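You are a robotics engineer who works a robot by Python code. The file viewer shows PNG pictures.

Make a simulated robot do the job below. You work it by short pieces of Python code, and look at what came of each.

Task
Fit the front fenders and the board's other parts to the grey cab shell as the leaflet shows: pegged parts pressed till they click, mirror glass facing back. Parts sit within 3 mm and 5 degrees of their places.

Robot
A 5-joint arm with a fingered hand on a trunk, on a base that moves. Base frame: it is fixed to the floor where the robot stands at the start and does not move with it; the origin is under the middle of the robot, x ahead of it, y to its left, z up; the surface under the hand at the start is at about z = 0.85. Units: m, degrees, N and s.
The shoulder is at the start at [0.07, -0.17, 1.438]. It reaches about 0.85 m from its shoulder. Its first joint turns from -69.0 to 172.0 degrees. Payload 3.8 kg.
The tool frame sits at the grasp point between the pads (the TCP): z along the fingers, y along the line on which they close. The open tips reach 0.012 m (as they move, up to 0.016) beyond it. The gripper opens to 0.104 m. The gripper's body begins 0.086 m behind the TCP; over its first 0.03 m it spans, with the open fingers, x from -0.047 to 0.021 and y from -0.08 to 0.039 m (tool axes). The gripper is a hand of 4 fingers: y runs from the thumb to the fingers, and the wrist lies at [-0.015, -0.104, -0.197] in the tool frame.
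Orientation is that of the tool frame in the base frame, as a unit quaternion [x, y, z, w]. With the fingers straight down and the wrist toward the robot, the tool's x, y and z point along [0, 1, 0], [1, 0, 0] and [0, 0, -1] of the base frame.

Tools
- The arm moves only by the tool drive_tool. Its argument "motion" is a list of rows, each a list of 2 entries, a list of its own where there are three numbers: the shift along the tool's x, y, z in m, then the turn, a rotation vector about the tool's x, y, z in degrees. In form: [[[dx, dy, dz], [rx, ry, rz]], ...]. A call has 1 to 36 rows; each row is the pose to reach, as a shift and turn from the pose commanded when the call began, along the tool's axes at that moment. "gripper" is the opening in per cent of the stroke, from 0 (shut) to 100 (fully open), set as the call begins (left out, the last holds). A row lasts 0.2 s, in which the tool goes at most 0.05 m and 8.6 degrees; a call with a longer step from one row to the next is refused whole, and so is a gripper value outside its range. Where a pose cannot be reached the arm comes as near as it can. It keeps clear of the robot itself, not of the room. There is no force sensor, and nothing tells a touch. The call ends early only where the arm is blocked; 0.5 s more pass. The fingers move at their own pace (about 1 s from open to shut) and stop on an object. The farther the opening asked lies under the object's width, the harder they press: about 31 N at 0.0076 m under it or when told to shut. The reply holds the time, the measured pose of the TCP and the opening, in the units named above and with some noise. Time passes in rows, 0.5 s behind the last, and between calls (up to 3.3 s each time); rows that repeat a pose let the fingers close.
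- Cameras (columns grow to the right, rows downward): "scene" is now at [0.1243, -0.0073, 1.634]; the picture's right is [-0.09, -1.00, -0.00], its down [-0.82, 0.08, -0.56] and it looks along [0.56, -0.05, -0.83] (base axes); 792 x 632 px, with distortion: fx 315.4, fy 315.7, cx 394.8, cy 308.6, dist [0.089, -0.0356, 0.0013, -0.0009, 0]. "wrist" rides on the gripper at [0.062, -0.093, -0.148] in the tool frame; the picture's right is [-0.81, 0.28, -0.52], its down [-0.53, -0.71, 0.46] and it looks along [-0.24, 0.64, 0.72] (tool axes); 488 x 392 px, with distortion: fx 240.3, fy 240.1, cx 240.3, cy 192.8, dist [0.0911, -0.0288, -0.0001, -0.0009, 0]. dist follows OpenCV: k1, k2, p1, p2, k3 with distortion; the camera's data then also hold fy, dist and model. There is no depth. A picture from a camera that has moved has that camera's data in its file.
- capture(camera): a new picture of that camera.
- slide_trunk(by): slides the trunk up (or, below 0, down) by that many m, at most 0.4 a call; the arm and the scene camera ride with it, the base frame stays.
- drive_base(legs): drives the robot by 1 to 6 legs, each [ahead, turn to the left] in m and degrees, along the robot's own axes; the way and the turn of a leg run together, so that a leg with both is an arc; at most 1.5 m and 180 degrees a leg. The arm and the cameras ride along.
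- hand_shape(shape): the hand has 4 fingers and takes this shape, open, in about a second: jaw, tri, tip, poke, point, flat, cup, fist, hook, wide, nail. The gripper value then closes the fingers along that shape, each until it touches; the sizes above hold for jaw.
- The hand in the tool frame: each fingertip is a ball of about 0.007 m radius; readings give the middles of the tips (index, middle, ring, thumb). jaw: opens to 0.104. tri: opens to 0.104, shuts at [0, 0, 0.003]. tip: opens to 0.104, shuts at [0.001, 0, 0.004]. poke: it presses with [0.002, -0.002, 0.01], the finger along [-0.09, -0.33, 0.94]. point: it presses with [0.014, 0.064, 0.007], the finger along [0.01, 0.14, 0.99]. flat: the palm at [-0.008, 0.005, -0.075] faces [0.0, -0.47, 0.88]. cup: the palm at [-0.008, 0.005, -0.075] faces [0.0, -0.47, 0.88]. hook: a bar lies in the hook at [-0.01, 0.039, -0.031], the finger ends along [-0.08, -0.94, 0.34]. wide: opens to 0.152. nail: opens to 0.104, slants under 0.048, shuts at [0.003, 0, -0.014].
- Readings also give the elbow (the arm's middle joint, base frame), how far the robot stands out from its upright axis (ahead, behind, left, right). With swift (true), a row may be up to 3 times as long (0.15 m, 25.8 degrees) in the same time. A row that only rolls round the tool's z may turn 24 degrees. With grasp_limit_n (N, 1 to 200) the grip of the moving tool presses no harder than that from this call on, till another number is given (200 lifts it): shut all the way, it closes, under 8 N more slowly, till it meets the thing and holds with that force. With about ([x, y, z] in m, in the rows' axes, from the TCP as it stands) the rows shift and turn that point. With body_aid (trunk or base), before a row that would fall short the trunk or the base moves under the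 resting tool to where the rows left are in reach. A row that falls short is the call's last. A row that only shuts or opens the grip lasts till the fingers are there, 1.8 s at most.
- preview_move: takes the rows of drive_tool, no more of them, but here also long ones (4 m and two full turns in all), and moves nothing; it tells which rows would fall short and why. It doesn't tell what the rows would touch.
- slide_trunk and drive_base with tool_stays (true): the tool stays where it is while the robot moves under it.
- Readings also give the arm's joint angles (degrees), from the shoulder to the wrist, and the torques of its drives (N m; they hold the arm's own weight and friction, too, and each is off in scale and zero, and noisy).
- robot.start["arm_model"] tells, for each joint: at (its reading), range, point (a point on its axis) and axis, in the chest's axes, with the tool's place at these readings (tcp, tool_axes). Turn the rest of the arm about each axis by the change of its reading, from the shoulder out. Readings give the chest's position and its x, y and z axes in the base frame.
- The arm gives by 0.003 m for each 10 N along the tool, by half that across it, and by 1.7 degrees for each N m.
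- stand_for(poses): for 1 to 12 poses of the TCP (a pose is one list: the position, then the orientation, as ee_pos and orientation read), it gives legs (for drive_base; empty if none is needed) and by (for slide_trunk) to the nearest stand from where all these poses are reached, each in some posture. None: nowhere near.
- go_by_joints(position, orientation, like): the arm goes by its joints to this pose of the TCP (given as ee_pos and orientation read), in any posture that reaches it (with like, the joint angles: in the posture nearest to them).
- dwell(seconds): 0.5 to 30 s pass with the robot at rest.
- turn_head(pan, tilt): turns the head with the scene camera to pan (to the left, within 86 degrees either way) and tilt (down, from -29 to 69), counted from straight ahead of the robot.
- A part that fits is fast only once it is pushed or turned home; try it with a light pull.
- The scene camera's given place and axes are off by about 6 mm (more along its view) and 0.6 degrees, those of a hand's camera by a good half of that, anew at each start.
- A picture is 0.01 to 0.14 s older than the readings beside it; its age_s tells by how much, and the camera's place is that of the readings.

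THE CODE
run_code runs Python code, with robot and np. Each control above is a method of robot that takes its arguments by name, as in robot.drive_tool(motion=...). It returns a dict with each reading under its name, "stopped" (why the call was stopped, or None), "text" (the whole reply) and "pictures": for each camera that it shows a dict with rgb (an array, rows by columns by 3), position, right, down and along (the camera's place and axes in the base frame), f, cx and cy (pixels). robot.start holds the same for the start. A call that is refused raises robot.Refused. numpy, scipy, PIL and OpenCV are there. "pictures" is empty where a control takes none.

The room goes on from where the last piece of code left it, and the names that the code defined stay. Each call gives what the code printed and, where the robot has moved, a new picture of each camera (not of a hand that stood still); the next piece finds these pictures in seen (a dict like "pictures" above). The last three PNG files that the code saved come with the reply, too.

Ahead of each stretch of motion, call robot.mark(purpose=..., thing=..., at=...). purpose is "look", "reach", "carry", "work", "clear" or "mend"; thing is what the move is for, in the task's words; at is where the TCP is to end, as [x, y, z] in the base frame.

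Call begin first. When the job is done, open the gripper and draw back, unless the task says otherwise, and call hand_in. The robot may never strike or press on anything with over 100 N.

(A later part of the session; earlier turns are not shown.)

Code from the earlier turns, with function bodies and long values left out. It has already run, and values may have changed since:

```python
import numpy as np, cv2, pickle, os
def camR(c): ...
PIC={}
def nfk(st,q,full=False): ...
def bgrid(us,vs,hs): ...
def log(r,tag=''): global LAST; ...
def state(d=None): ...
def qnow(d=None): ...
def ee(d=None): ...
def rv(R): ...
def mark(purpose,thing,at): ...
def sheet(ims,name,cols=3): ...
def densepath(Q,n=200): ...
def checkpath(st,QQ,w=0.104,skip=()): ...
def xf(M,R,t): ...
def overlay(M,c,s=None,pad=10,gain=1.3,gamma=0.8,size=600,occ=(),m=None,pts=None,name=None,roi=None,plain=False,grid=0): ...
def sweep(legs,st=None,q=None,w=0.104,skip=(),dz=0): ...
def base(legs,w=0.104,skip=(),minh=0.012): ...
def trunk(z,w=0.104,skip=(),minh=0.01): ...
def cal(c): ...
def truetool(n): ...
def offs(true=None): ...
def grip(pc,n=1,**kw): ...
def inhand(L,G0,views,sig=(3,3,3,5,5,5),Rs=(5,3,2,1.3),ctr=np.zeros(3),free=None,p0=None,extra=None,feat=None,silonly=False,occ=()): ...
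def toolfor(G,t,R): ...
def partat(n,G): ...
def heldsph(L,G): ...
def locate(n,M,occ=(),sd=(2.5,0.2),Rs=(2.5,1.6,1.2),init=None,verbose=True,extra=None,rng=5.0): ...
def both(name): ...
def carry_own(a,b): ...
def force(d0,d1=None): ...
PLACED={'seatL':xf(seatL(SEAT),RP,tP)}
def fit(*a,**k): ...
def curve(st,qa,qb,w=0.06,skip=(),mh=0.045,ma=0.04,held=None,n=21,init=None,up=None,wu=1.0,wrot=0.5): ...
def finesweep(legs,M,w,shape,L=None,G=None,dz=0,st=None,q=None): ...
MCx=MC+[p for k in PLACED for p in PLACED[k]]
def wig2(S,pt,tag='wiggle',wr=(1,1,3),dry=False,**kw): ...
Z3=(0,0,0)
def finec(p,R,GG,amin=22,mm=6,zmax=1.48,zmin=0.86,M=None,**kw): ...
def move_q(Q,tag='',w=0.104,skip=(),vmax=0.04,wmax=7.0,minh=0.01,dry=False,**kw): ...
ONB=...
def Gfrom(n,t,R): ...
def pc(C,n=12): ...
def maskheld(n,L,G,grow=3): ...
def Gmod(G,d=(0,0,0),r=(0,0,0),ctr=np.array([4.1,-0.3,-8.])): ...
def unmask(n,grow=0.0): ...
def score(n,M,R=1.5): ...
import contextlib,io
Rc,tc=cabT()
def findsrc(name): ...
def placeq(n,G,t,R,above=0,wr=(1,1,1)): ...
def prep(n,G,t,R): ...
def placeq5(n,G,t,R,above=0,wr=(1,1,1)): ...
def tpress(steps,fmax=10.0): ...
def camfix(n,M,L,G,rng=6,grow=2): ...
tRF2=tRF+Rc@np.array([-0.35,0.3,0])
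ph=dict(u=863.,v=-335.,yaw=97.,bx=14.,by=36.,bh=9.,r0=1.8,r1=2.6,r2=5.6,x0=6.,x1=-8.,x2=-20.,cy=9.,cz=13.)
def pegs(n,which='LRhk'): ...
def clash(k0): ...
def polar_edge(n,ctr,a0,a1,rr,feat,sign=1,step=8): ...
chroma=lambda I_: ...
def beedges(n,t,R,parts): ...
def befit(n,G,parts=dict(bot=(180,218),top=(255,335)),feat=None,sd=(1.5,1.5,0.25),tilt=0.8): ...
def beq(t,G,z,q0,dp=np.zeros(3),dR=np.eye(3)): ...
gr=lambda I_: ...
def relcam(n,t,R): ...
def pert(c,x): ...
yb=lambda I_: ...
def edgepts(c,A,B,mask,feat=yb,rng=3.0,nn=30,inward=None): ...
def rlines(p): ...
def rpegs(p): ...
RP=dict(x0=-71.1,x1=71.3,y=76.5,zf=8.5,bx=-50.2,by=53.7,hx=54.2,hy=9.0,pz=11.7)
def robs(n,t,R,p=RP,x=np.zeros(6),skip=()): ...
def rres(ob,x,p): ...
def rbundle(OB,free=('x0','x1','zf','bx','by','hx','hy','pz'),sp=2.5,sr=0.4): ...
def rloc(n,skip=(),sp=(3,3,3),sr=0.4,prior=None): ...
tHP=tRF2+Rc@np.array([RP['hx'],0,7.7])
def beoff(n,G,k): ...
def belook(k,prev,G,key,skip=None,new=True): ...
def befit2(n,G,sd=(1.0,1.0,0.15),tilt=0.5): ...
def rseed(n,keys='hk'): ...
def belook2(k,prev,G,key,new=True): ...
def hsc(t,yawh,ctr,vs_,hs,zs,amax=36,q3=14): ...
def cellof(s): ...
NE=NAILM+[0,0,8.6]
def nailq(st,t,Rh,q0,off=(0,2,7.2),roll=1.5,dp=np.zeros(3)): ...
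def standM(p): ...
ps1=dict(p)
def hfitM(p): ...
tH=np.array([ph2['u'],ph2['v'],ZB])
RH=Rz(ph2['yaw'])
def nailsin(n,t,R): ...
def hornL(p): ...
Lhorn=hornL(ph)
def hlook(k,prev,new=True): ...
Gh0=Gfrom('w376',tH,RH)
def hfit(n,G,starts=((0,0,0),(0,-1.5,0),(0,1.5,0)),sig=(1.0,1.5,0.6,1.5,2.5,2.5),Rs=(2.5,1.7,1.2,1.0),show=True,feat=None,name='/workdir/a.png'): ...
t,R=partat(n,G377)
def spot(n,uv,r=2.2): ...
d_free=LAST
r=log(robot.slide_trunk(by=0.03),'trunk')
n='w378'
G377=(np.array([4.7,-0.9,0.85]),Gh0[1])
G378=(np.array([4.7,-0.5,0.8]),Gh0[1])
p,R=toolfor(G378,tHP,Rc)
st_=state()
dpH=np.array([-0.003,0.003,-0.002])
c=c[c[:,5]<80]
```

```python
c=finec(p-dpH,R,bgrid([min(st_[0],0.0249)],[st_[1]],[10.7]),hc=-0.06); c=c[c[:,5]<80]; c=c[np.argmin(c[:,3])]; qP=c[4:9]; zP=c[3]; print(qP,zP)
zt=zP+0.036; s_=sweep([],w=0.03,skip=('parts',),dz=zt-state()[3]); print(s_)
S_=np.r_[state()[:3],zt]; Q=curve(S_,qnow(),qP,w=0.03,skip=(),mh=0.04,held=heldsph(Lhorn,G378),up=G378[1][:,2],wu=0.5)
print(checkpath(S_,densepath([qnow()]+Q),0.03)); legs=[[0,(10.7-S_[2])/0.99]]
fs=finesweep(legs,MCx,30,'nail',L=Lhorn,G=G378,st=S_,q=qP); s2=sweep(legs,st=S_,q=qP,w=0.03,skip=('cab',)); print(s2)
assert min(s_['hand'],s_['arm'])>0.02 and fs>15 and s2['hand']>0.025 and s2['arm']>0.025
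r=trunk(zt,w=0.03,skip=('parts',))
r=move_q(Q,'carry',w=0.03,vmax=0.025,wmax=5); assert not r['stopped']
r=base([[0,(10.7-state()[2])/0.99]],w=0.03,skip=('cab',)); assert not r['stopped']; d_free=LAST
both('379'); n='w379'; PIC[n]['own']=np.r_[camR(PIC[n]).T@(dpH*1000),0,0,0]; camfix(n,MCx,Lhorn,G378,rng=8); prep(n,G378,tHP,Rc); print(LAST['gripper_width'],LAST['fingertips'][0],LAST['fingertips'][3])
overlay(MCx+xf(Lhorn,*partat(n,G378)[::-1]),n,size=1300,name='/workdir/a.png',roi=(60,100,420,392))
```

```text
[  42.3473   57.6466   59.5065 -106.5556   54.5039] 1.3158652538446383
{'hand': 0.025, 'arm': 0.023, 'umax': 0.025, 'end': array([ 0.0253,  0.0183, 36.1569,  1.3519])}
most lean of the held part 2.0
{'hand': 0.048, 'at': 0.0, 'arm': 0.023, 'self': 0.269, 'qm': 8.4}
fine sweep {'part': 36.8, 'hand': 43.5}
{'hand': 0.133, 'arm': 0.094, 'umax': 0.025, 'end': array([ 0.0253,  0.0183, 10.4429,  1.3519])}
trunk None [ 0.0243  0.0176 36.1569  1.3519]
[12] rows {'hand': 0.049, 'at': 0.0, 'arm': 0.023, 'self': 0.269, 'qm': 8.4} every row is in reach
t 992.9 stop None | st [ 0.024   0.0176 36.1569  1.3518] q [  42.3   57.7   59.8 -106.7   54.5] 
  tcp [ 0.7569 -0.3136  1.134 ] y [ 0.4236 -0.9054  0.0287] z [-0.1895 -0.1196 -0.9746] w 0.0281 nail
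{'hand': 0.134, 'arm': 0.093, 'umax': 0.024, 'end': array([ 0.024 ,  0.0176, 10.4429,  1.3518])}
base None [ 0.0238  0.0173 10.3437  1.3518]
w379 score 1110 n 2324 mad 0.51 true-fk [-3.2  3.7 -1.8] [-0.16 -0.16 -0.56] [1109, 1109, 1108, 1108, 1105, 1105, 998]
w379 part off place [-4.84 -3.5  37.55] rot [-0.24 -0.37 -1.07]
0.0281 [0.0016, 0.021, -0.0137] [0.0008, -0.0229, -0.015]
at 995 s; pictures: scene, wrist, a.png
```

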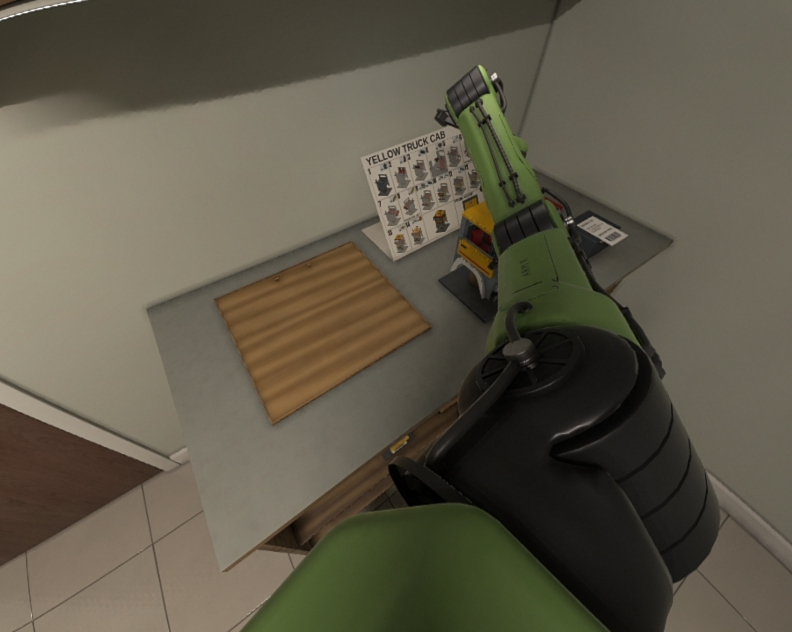

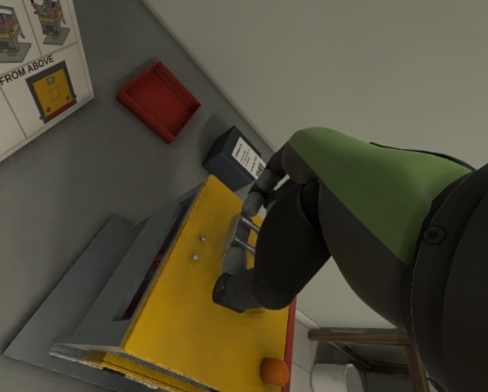

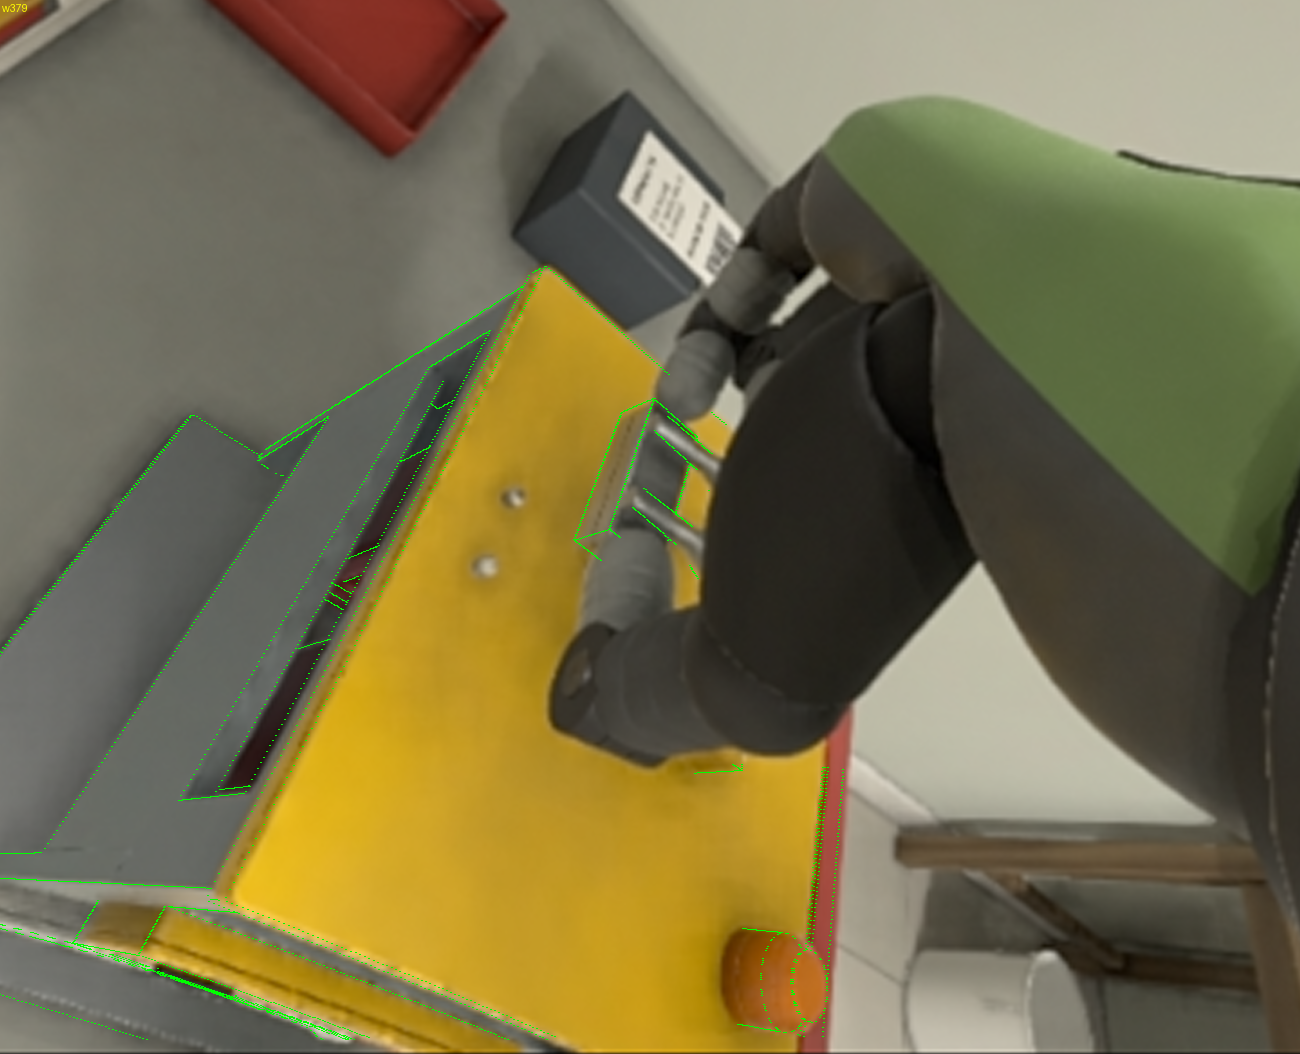

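```python
n='w379'; o_cab=PIC[n]['own'].copy(); pegs(n,'hk')
exec(findsrc('robs').replace("n=='w354'","n in('w354','w366','w379')"),globals())
rloc(n,skip=('R','L'),prior=o_cab,sp=(1.5,1.5,1.5),sr=0.3); pegs(n,'hk'); prep(n,G378,tHP,Rc)
unmask(n,-1); pts=np.array([tRF2+Rc@rpegs(RP)[k] for k in 'hk'])
sheet([overlay(xf(Lhorn,*partat(k,G378)[::-1]),k,size=500,roi=(210,200,275,265),gain=g_,plain=pl) for pl in (False,True) for k,g_ in (('w378',1.8),('w379',2.2))]+[overlay(MCx,n,size=500,roi=(180,220,225,265),gain=1.5,pts=pts),overlay(MCx,n,size=500,roi=(100,310,182,392),gain=1.5,pts=pts)],'/workdir/a.png',3)
```

```text
w379 h [53.43  9.22 11.2 ] [195.  256.9]
w379 k [53.42 -8.39 11.2 ] [202.8 238.2]
w379 {'right': 9, 'front': 10} ['h', 'k'] rms 0.59 true-fk [-2.9  2.9 -2.1] [ 0.26  0.23 -0.34]
w379 h [53.58  8.86 11.2 ] [195.  256.9]
w379 k [53.71 -8.64 11.2 ] [202.8 238.2]
w379 part off place [-4.56 -4.27 37.19] rot [ 0.17  0.03 -0.85]
at 995 s; pictures: a.png
```

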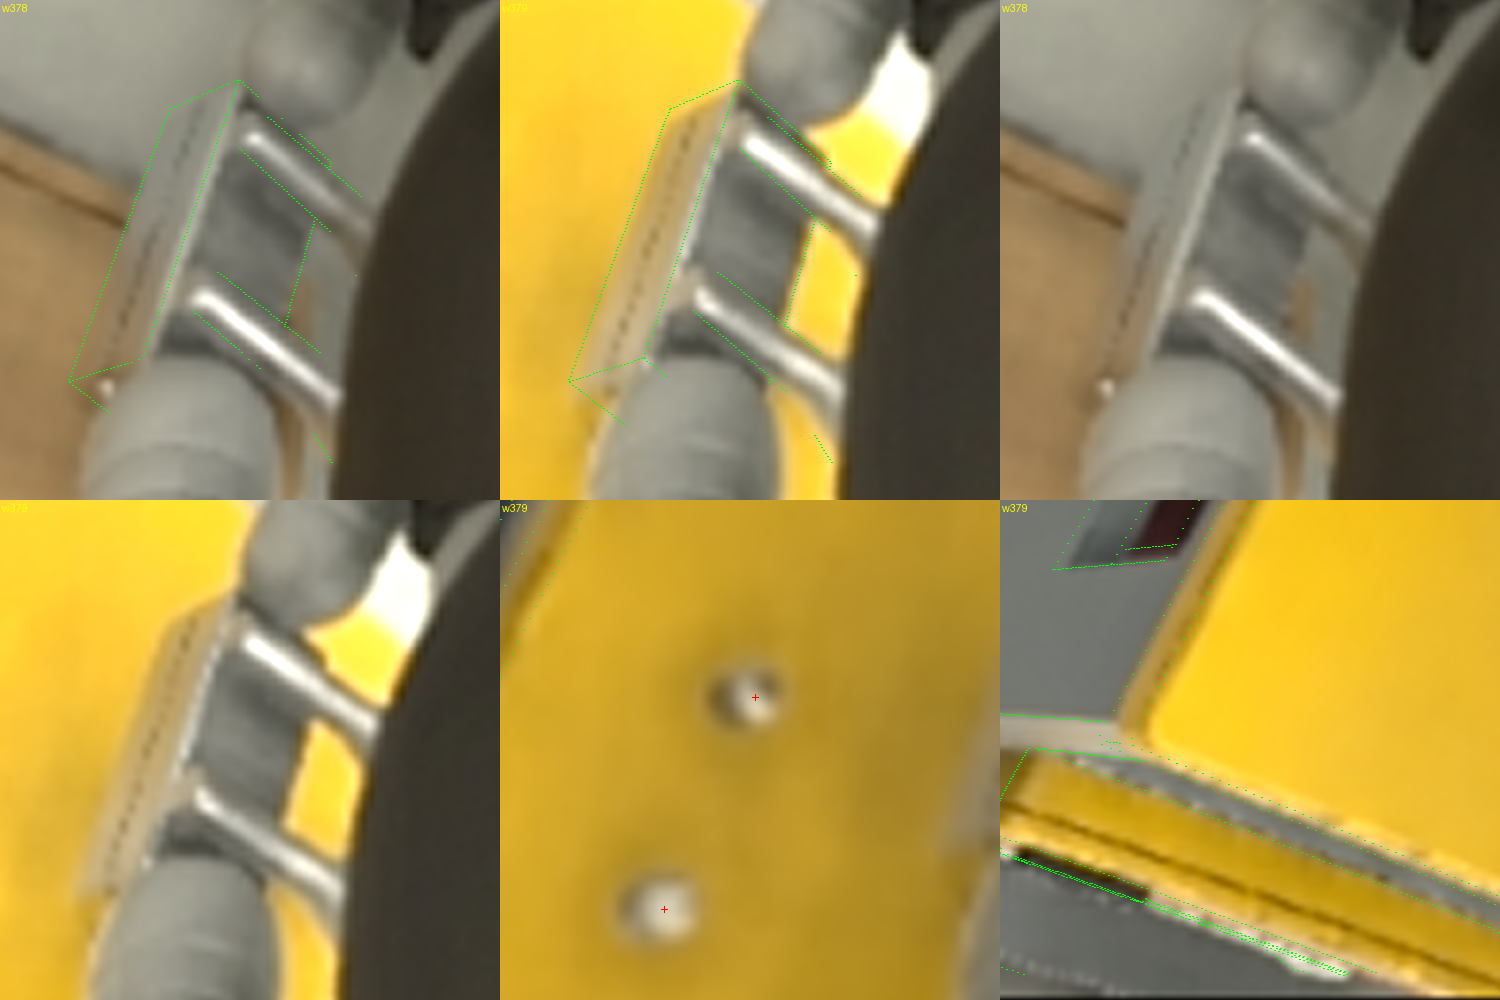

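```python
def sat(rgb):
    I_=rgb.astype(np.float32); s=(I_[...,0:1]+I_[...,1:2])/2-I_[...,2:3]; return np.concatenate([s*1.5,s*0,s*0],2)
def hornL2(p):
    M=hornL({**ph,**{k:v for k,v in p.items() if k in ph}}); M[0]['rho']=1.0
    for m in M: m['use']=True
    return M
def hmask(n):
    unmask(n,-0.3); m=PIC[n]['mask'].astype(np.uint8); cv2.circle(m,(233,259),13,1,-1); cv2.circle(m,(249,208),9,1,-1); PIC[n]['mask']=m>0
def hfit2(n,G,starts=((0,0,0),(0,-0.7,0),(0,0.7,0)),sig=(0.8,0.8,0.3,1.0,1.5,2.5),free=None,show=True):
    hmask(n); out=[]
    for d0 in starts:
        with contextlib.redirect_stdout(io.StringIO()): G2=inhand(hornL2,Gmod(G,d0,Z3,ctr=NE),[n],sig=sig,Rs=(2.2,1.6,1.2),ctr=NE,feat=sat,silonly=True,free=free,p0=({k:ph[k] for k in free} if free else None))
        out.append((G2,dict(inhand.p))); print(n,G2[0].round(2),'rot (horn axes)',rv(G[1].T@G2[1]).round(1),{k:round(float(inhand.p[k]),2) for k in (free or {})},len(fit.ms[0]['pt']))
    G2,p2=out[0]; t,R=partat(n,G2)
    if show: sheet([overlay(xf(hornL2(p2),R,t),n,size=800,roi=(212,203,270,261),gain=1.8,m=fit.ms[0]),overlay(xf(Lhorn,R,t),n,size=800,roi=(212,203,270,261),gain=1.8,plain=True)],'/workdir/a.png',2)
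    return G2,p2
G379,p379=hfit2('w379',G378,free=dict(bx=0.5,by=0.5,r1=0.4,r0=0.3,cz=0.5,cy=0.2))
```

```text
w379 [ 4.41 -0.42  0.71] rot (horn axes) [ 0.3 -0.   0.2] {'bx': 15.27, 'by': 32.39, 'r1': 2.67, 'r0': 2.14, 'cz': 13.75, 'cy': 9.02} 81
w379 [ 4.43 -0.6   0.65] rot (horn axes) [ 0.4 -0.1  0. ] {'bx': 15.25, 'by': 32.34, 'r1': 2.68, 'r0': 2.23, 'cz': 13.97, 'cy': 9.06} 83
w379 [ 4.42 -0.12  0.74] rot (horn axes) [ 0.  -0.1  0.3] {'bx': 15.24, 'by': 32.54, 'r1': 2.64, 'r0': 2.13, 'cz': 13.57, 'cy': 9.03} 85
at 995 s; pictures: a.png
```

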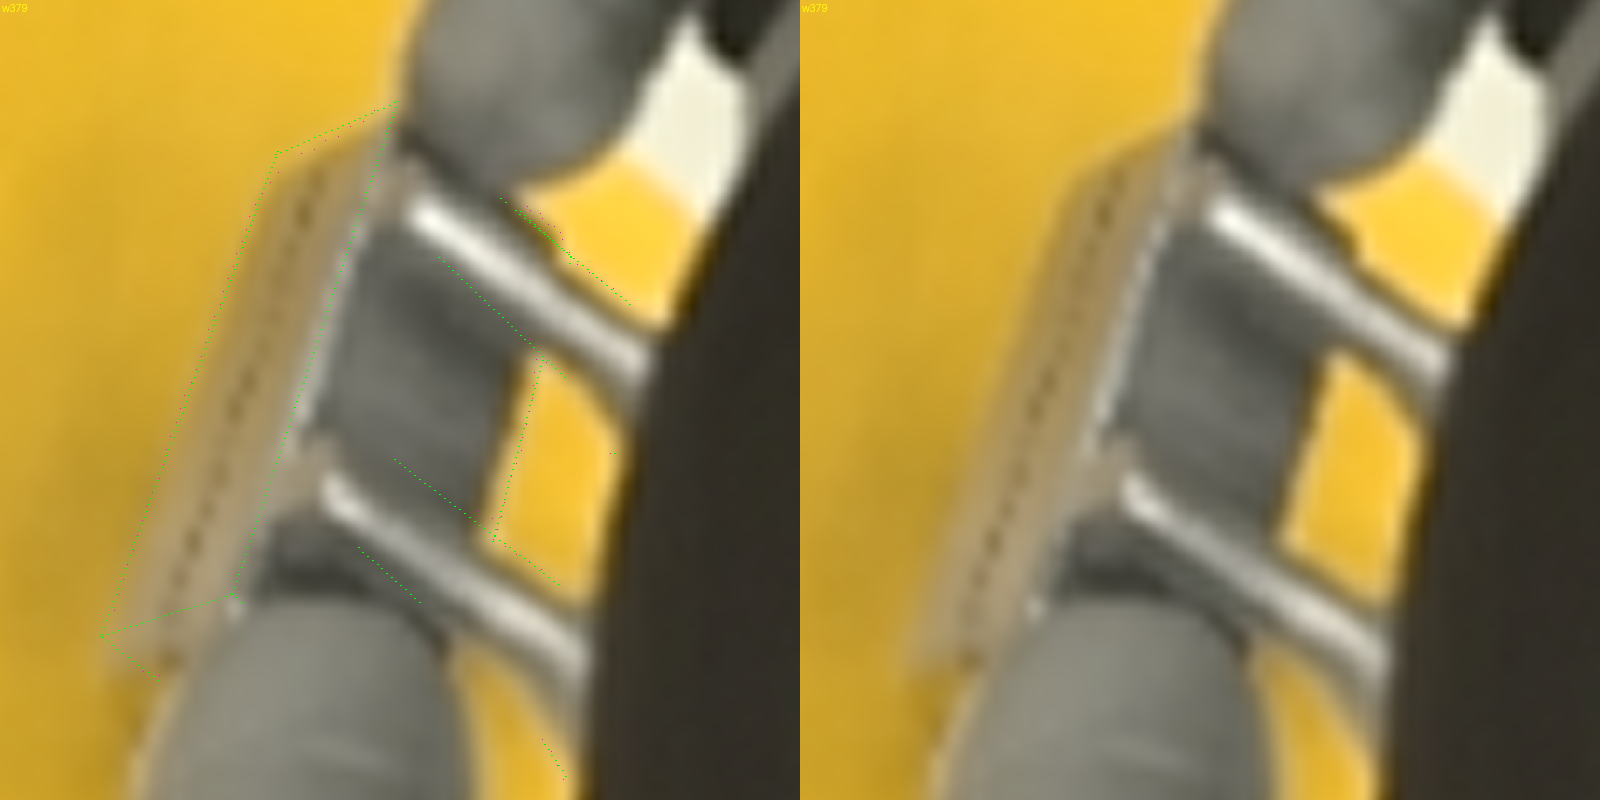

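```python
G379=(np.array([4.45,-0.7,0.75]),G378[1])
print(findsrc('placeq5'))
q_,z_=placeq('w379',G379,tHP,Rc,0); q5=placeq5('w379',G379,tHP,Rc,36,(1,1,1))
t,R=partat('w379',G379); st,q0,dp,dR=offs(truetool('w379')); P5,R5=nfk(st,q5); print('with the trunk as it is:',((P5+dp)*1000+dR@R5@G379[0]-tHP)@Rc,rv(Rc.T@dR@R5@G379[1]))
mark('work','horn',(tHP+[0,0,2])/1000)
r=move_q([q5],'aim',w=0.03,skip=('cab',),vmax=0.005); assert not r['stopped']
r=log(robot.slide_trunk(by=-0.022),'trunk'); d_free=LAST
def holook(k,prev,G,new=True,usepegs=True):
    n='w'+k
    if new: both(k)
    PIC[n]['own']=carry_own(prev,n); camfix(n,MCx,Lhorn,G,rng=5); G2,_=hfit2(n,G,starts=((0,0,0),),sig=(0.5,0.5,0.2,0.7,1.0,1.5),free=dict(bx=0.8,by=0.5,r1=0.4,r0=0.3,cz=0.3),show=False)
    d0,e0=prep(n,G2,tHP,Rc)
    if usepegs: pegs(n,'hk')
    print(LAST['gripper_width'],LAST['fingertips'][0],LAST['fingertips'][3],'force',force(d_free)); unmask(n,-1); pts=np.array([tRF2+Rc@rpegs(RP)[k_] for k_ in 'hk'])
    sheet([overlay(xf(Lhorn,*partat(n,G2)[::-1]),n,size=750,roi=(195,195,275,275),gain=1.8,pts=pts),overlay(MCx,n,size=750,roi=(60,150,302,392),gain=1.5)],'/workdir/a.png',2); return n,G2,d0,e0
n,G380,d_,e_=holook('380','w379',G379)
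```

```text
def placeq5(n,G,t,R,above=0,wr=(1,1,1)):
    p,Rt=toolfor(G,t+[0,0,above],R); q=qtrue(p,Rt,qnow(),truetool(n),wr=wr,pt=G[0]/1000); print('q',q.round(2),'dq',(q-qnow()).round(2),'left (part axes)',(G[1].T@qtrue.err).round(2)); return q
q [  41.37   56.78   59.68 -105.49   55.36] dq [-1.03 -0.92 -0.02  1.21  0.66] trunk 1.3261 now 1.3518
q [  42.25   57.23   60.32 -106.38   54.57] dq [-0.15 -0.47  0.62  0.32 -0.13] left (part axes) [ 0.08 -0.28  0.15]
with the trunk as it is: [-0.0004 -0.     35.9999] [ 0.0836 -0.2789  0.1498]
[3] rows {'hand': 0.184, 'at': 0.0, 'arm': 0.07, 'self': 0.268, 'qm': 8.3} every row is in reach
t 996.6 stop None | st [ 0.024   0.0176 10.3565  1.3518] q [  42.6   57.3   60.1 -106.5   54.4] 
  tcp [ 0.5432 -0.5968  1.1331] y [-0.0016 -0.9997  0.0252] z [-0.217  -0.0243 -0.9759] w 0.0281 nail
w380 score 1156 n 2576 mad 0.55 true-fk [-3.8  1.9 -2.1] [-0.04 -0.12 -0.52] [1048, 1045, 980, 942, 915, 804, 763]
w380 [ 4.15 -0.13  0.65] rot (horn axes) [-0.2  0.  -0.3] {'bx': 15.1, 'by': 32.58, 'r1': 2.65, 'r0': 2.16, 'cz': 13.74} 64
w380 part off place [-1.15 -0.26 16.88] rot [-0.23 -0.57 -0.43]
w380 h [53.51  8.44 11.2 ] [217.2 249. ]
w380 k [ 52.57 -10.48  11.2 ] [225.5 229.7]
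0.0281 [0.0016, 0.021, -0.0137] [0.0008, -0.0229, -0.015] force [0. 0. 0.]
at 998 s; pictures: scene, wrist, a.png
```

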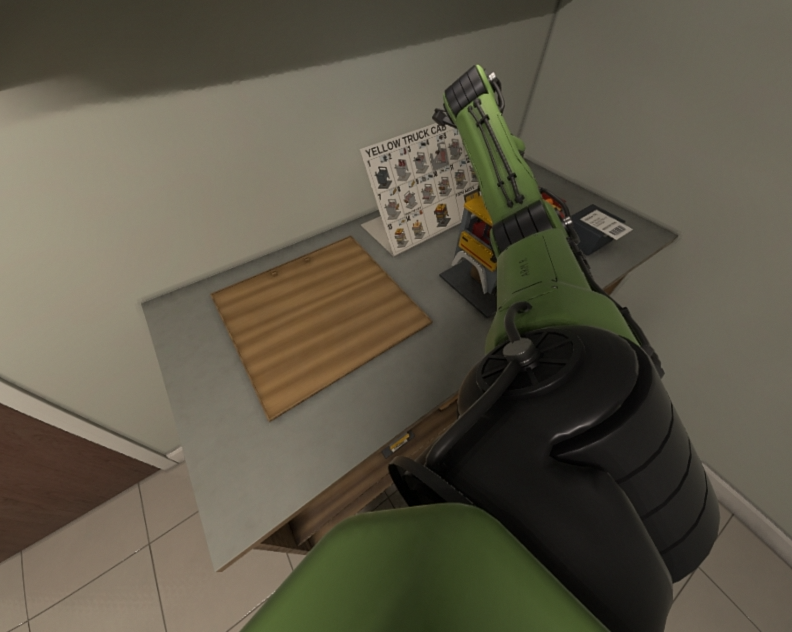

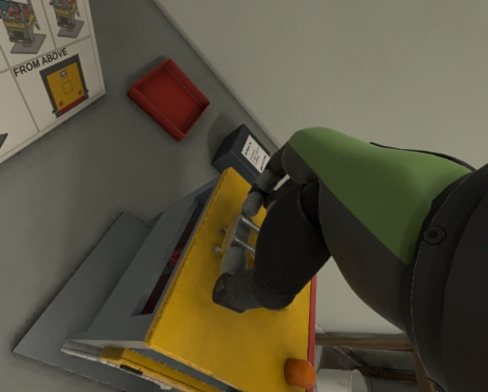

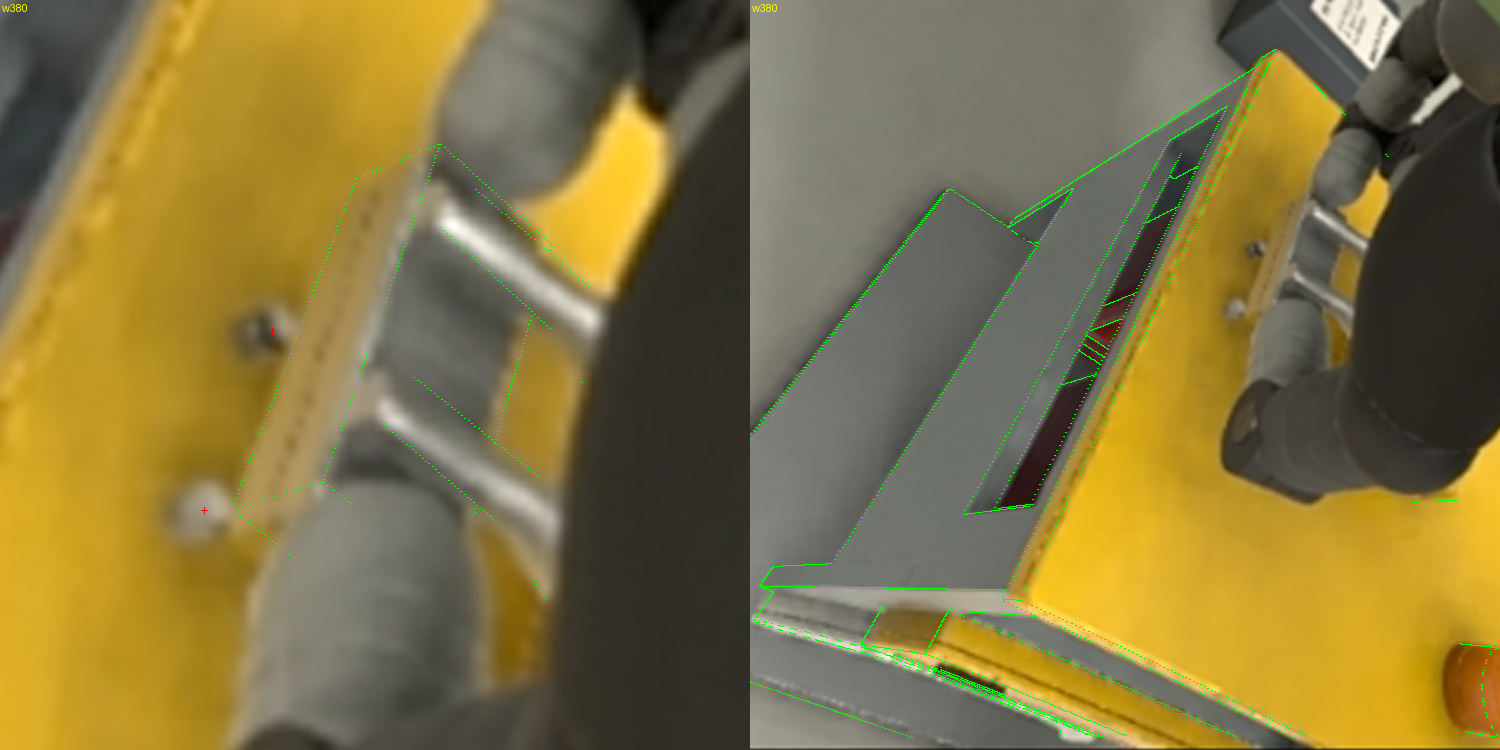

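```python
for k in ('w379','w380'):
    d0=PIC[k]['read']; print(k,'ee',(ee(d0)[0]*1000).round(1),'fk',(nfk(state(d0),qnow(d0))[0]*1000).round(1),'true',(truetool(k)[0]*1000).round(1),state(d0).round(4))
MR=[p_ for k in ('roof','beaconL','beaconR') for p_ in PLACED[k]]
def trial(n,M,starts,G):
    o0=PIC[n]['own'].copy(); unmask(n,0); maskheld(n,Lhorn,G,grow=2); out=[]
    for dz in starts:
        ray=cal(n)['position']*1000-tHP; ray/=ray[2]; PIC[n]['own']=o0+np.r_[camR(PIC[n]).T@(ray*dz),0,0,0]; i0=PIC[n]['own'].copy()
        fit(lambda p:M,{},{},[n],Rs=(2.0,1.5,1.2,1.0),own=np.array([2.]*3+[0.4]*3),verbose=False); PIC[n]['own']=i0+fit.own[0]; t,R=partat(n,G); s_=score(n,M)
        out.append((s_[0],PIC[n]['own'].copy())); print(n,dz,'score %.0f n %d mad %.2f'%s_,'off',((t-tHP)@Rc).round(2),rv(Rc.T@R).round(2)); PIC[n]['own']=o0
    return max(out,key=lambda x:x[0])[1]
for k in ('w379','w380'): trial(k,MCx,(-3,-1.5,0,1.5),G379)
unmask('w380',0); sheet([overlay(MCx,'w380',size=750,roi=(255,325,325,392),gain=1.5),overlay(MCx,'w380',size=750,roi=(110,310,192,392),gain=1.5),overlay(MCx,'w380',size=750,roi=(195,150,265,220),gain=1.5),overlay(MCx,'w380',size=750,roi=(0,290,100,392),gain=1.5)],'/workdir/a.png',2)
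```

```text
w379 ee [ 538.6 -600.  1134.5] fk [ 538.  -601.  1133.6] true [ 535.1 -598.1 1131.4] [ 0.0238  0.0173 10.3437  1.3518]
w380 ee [ 542.4 -597.  1112.6] fk [ 542.8 -595.8 1112.9] true [ 539.1 -593.8 1110.8] [ 0.0245  0.0193 10.3565  1.3299]
w379 -3 score 957 n 2168 mad 0.53 off [-5.28 -6.5  37.21] [ 0.82 -0.41 -1.49]
w379 -1.5 score 1111 n 2321 mad 0.50 off [-5.11 -3.34 37.59] [-0.2  -0.37 -1.09]
w379 0 score 1070 n 2336 mad 0.52 off [-5.13 -4.35 37.36] [ 0.31 -0.37 -1.21]
w379 1.5 score 1117 n 2319 mad 0.51 off [-5.09 -3.7  37.63] [ 0.21 -0.41 -1.38]
w380 -3 score 962 n 2317 mad 0.63 off [-1.98 -1.03 14.77] [-0.02 -0.86 -0.35]
w380 -1.5 score 1112 n 2580 mad 0.59 off [-1.07  0.44 16.76] [-0.44 -0.64 -0.18]
w380 0 score 1171 n 2565 mad 0.53 off [-1.09  0.28 16.6 ] [-0.09 -0.64 -0.24]
w380 1.5 score 1104 n 2509 mad 0.60 off [-1.03  0.07 16.71] [ 0.32 -0.7  -0.47]
at 998 s; pictures: a.png
```

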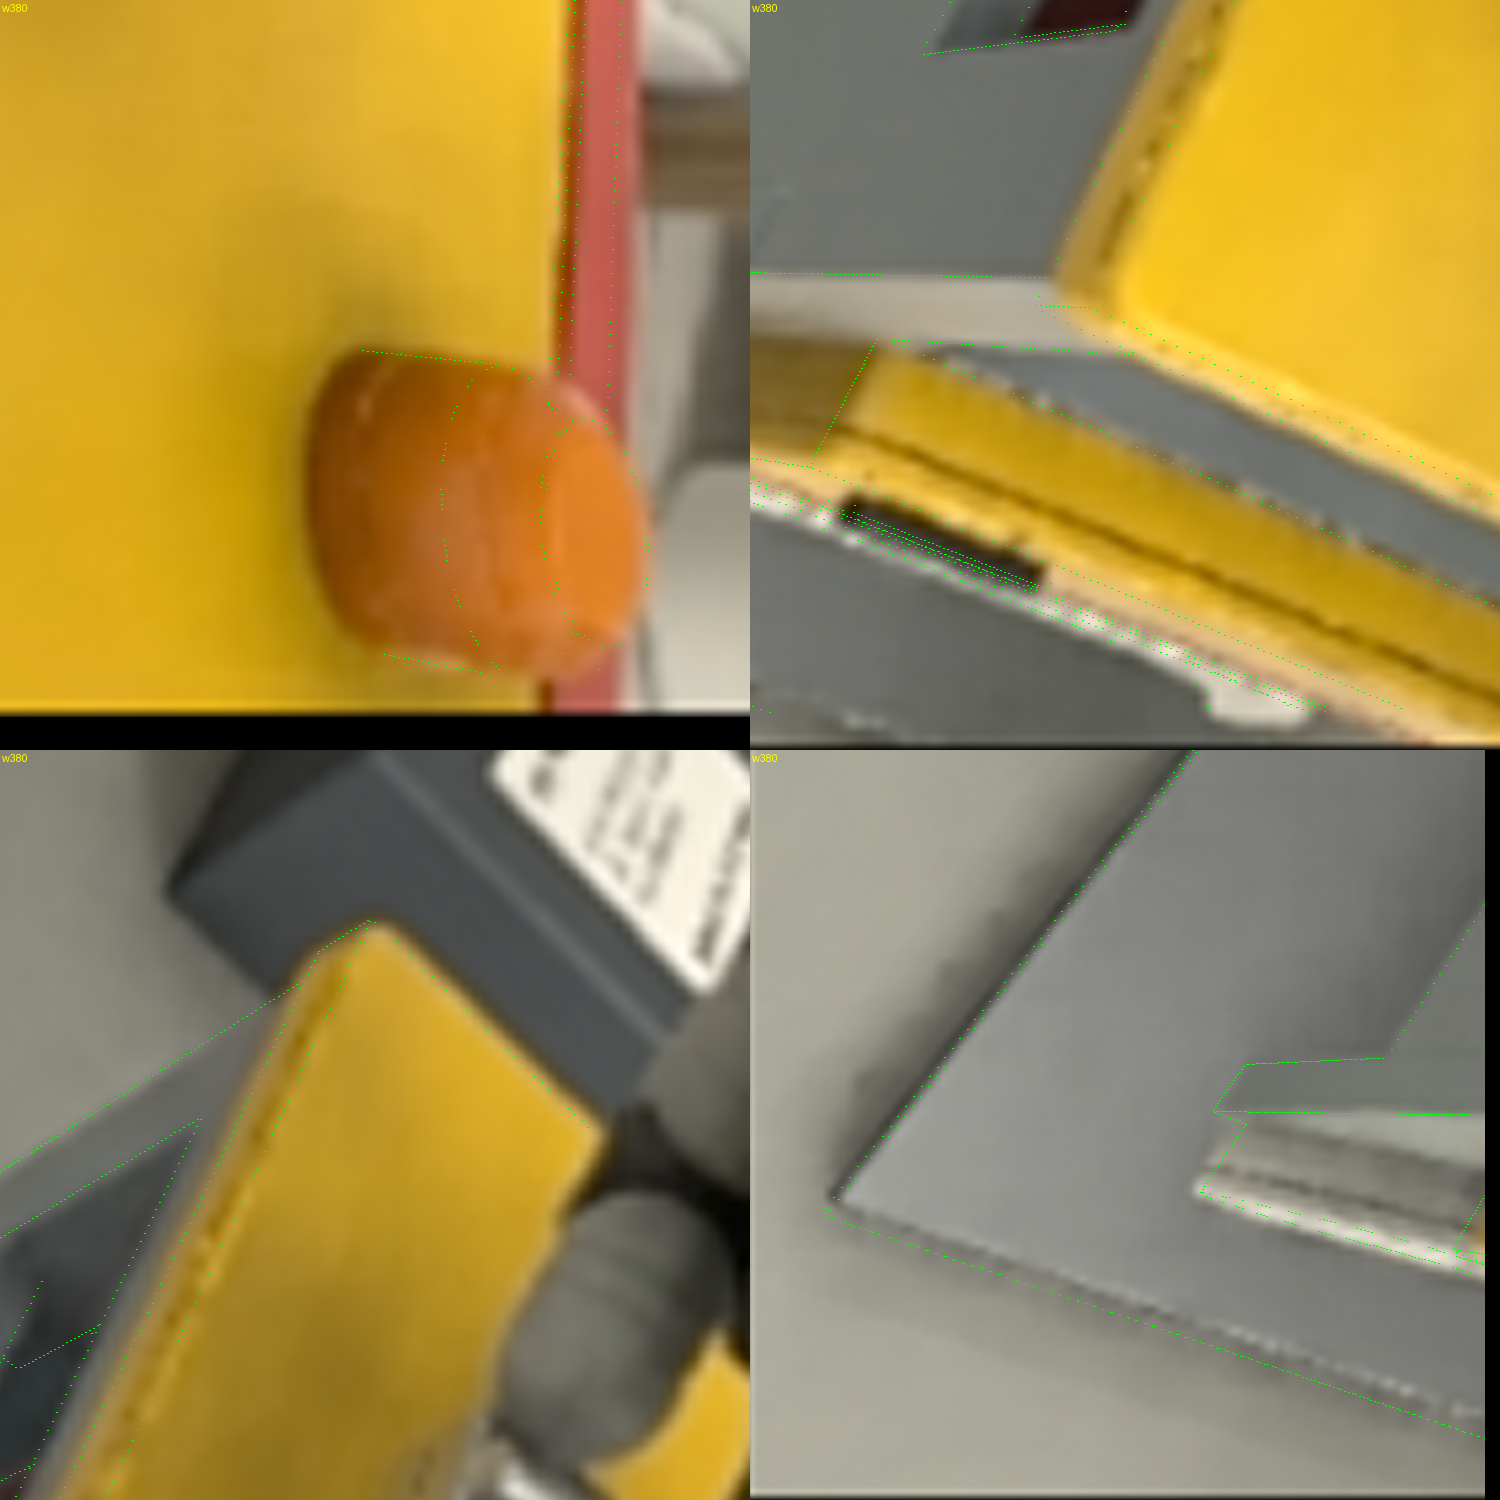

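```python
Gh_=(np.array([4.35,-0.5,0.72]),G378[1])
r=wig2([(Rc@np.array([1.0,-0.05,-2.0]),(0.1,0.3,0.3))],Gh_[0]/1000,'aim',wr=(1,1,1))
r=log(robot.slide_trunk(by=-0.0075),'trunk'); d_free=LAST
n,G381,d_,e_=holook('381','w380',Gh_,usepegs=False); prep(n,Gh_,tHP,Rc); trial(n,MCx,(-1,0,1),Gh_)
```

```text
planned turn [0.15 0.12 0.4 ] shift [ 1.  -0.1 -2. ]
aim went [ 0.9 -0.6 -2.2] [-0.01  0.1   0.4 ] w 0.0281 None
w381 score 1190 n 2674 mad 0.56 true-fk [-2.6  3.7 -1.2] [-0.06 -0.21 -0.55] [1181, 1176, 1167, 1154, 1153, 1017, 949]
w381 [ 4.17 -0.04  0.64] rot (horn axes) [-0.2 -0.1 -0.3] {'bx': 15.04, 'by': 32.72, 'r1': 2.64, 'r0': 2.14, 'cz': 13.68} 51
w381 part off place [ 0.44 -0.58  6.41] rot [-0.35 -0.68 -0.12]
0.0281 [0.0016, 0.021, -0.0137] [0.0008, -0.0229, -0.015] force [0. 0. 0.]
w381 part off place [ 0.59 -0.12  6.28] rot [-0.11 -0.62  0.23]
w381 -1 score 1197 n 2671 mad 0.58 off [ 0.53 -0.14  6.21] [-0.1  -0.61  0.17]
w381 0 score 1197 n 2703 mad 0.57 off [ 0.58 -0.12  6.31] [-0.06 -0.65  0.14]
w381 1 score 1131 n 2640 mad 0.60 off [ 0.66 -0.18  6.41] [ 0.15 -0.68 -0.  ]
at 999 s; pictures: scene, wrist, a.png
```

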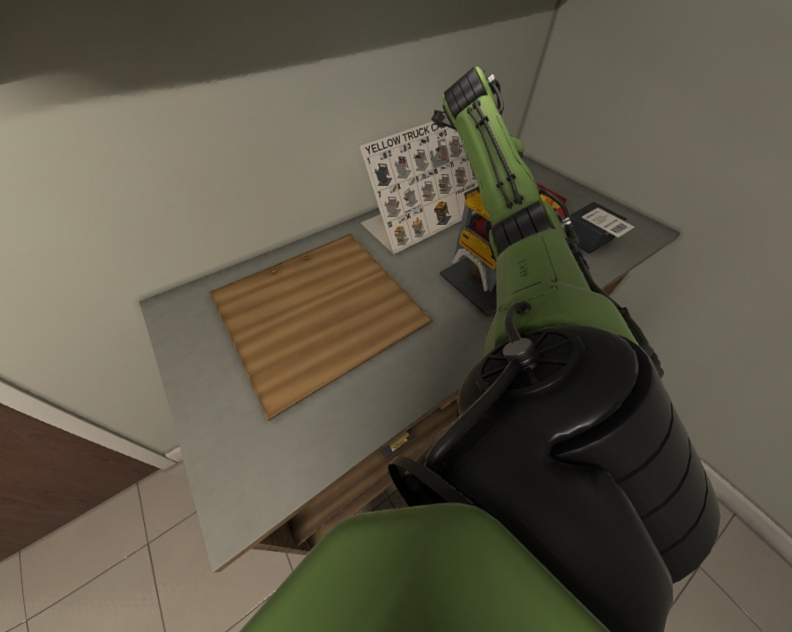

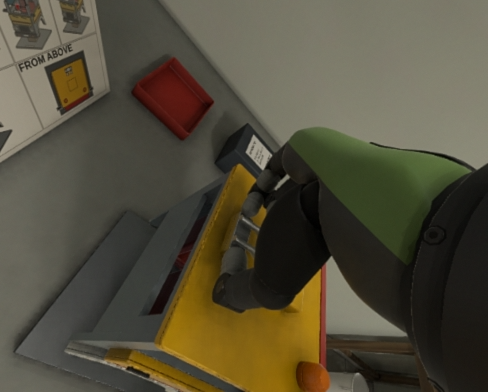

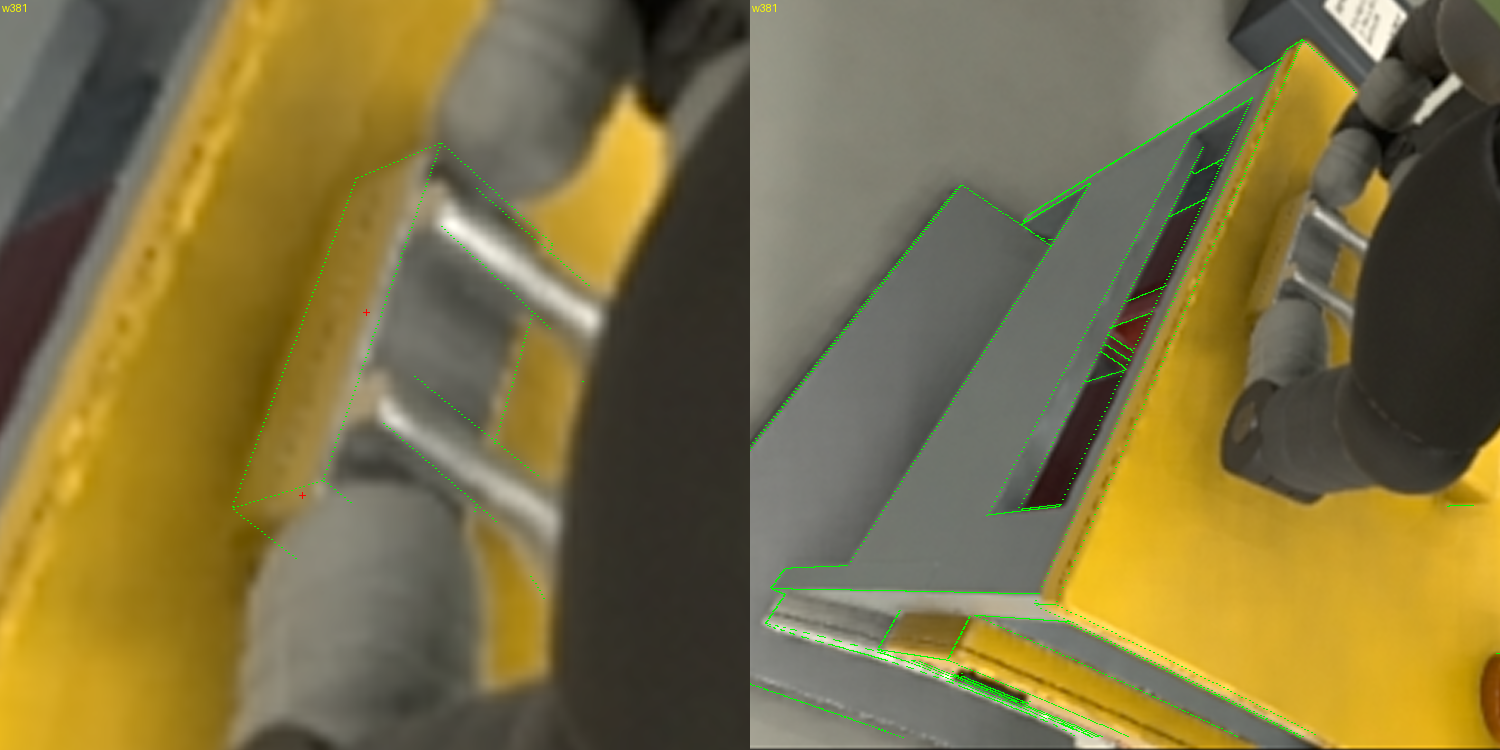

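```python
d_free=LAST
r=log(robot.slide_trunk(by=-0.0042),'trunk'); print('lowered',force(d_free),state())
n,G382,d_,e_=holook('382','w381',Gh_,usepegs=False); prep(n,Gh_,tHP,Rc)
```

```text
lowered [-0.4  1.5  1. ] [ 0.0245  0.0184 10.3515  1.3192]
w382 score 1254 n 2739 mad 0.55 true-fk [-2.5  2.4 -2.4] [ 0.39 -0.01 -0.75] [1145, 1102, 940, 938, 815, 745, 713]
w382 [4.12 0.05 0.63] rot (horn axes) [-0.2 -0.1 -0.3] {'bx': 14.67, 'by': 32.77, 'r1': 2.69, 'r0': 2.14, 'cz': 13.65} 39
w382 part off place [ 0.89 -0.46  2.62] rot [ 0.17 -0.42 -0.27]
0.0281 [0.0016, 0.021, -0.0137] [0.0008, -0.0229, -0.015] force [-0.4  1.5  1. ]
w382 part off place [1.09 0.08 2.47] rot [ 0.32 -0.31  0.03]
at 1000 s; pictures: scene, wrist, a.png
```

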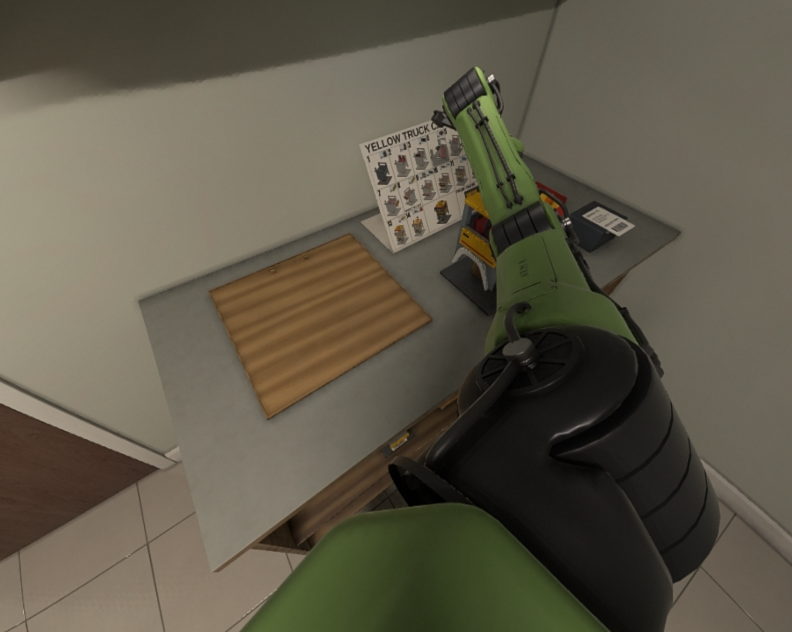

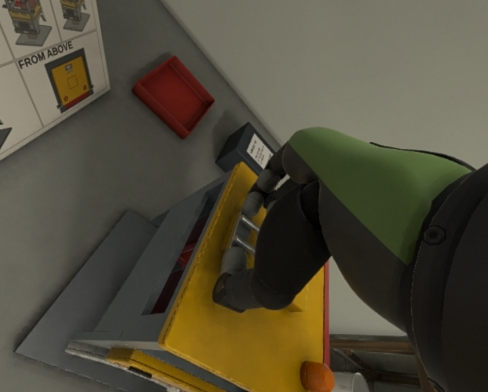

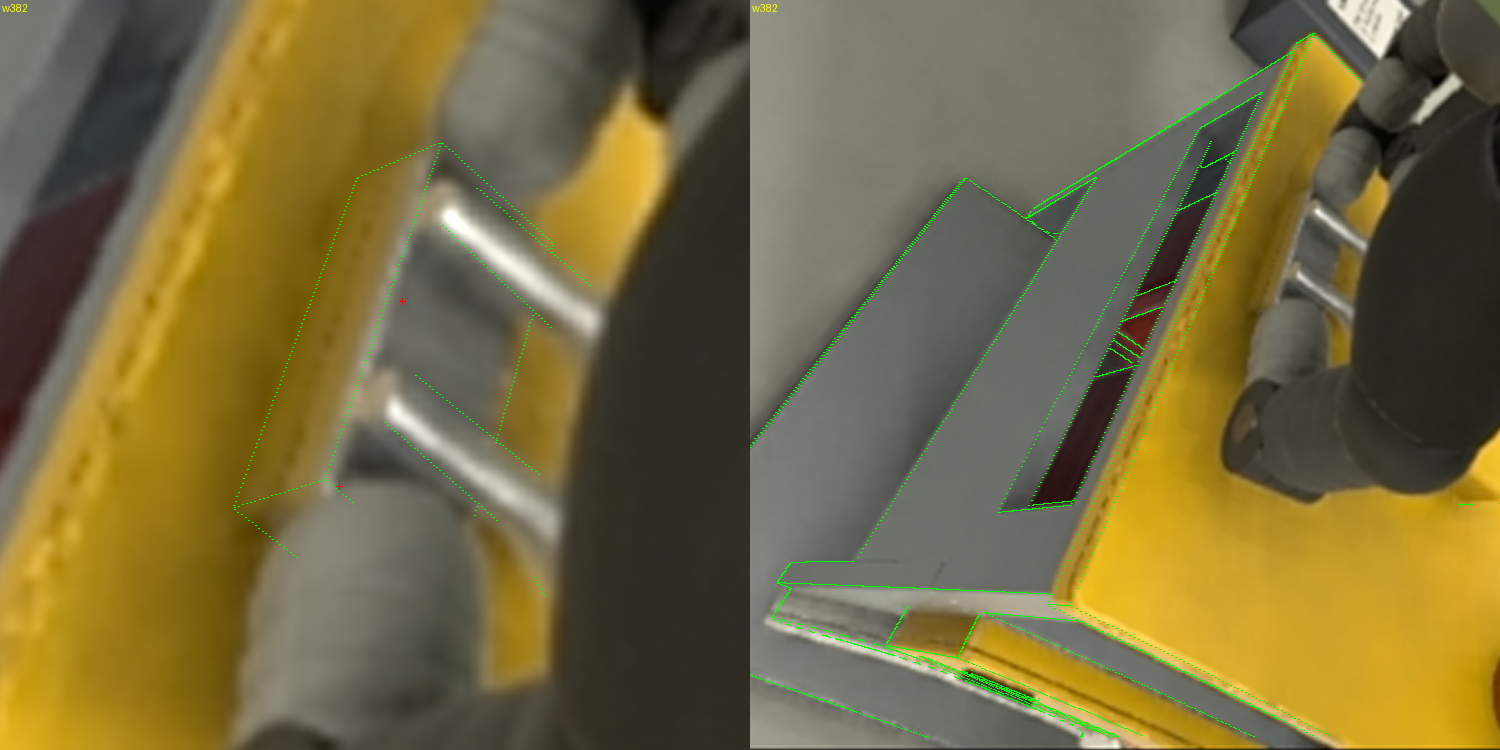

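```python
d_free=LAST
r=grip(0,1,grasp_limit_n=16); print(force(d_free))
tot=tpress((3.0,2.0,1.8,1.5,1.3,1.2,1.0),fmax=10)
n,G383,d_,e_=holook('383','w382',Gh_,usepegs=False); prep(n,Gh_,tHP,Rc); nailsin(n,tHP,Rc)
unmask(n,-1); sheet([overlay(xf(Lhorn,Rc,tHP),k,size=750,roi=(205,195,280,270),gain=1.8) for k in ('w382','w383')],'/workdir/b.png',2)
```

```text
grip None 0.0269 [[0.0016, 0.021, -0.0137], [-0.0087, -0.0024, -0.0588], [-0.0249, -0.0032, -0.0642], [0.0019, -0.023, -0.0155]]
[-0.   0.5 -0.4]
down 3.0 [ 0.9 -0.1 -3.2] [0.0031, 0.0212, -0.0126] [0.0019, -0.023, -0.0155] None
down 5.0 [ 0.1  0.  -6. ] [0.0031, 0.0212, -0.0126] [0.0019, -0.023, -0.0155] None
down 6.8 [ 0.3 -0.9 -7.9] [0.0031, 0.0212, -0.0126] [0.0019, -0.023, -0.0155] None
down 8.3 [  0.1   0.1 -10.1] [0.0025, 0.0213, -0.0142] [0.0019, -0.023, -0.0155] None
w383 score 1250 n 2699 mad 0.51 true-fk [-0.9  2.8 -0.3] [-0.04 -0.08 -0.47] [1216, 1207, 1200, 1179, 1168, 1163, 899]
w383 [4.31 0.23 0.63] rot (horn axes) [-0.1 -0.2 -0.4] {'bx': 14.05, 'by': 32.69, 'r1': 2.91, 'r0': 2.14, 'cz': 13.75} 43
w383 part off place [-0.05 -0.68  0.88] rot [-0.48 -0.91 -0.18]
0.0281 [0.0025, 0.0213, -0.0142] [0.0019, -0.023, -0.0155] force [  0.1   0.1 -10.1]
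w383 part off place [-0.03  0.05  0.76] rot [-0.38 -0.75  0.24]
w383 nail edges index, thumb [[0.8, -15.6, 6.7], [0.8, 16.3, 6.9]] angles [-90.1 -12.2   1.9]
at 1003 s; pictures: scene, wrist, a.png, b.png
```

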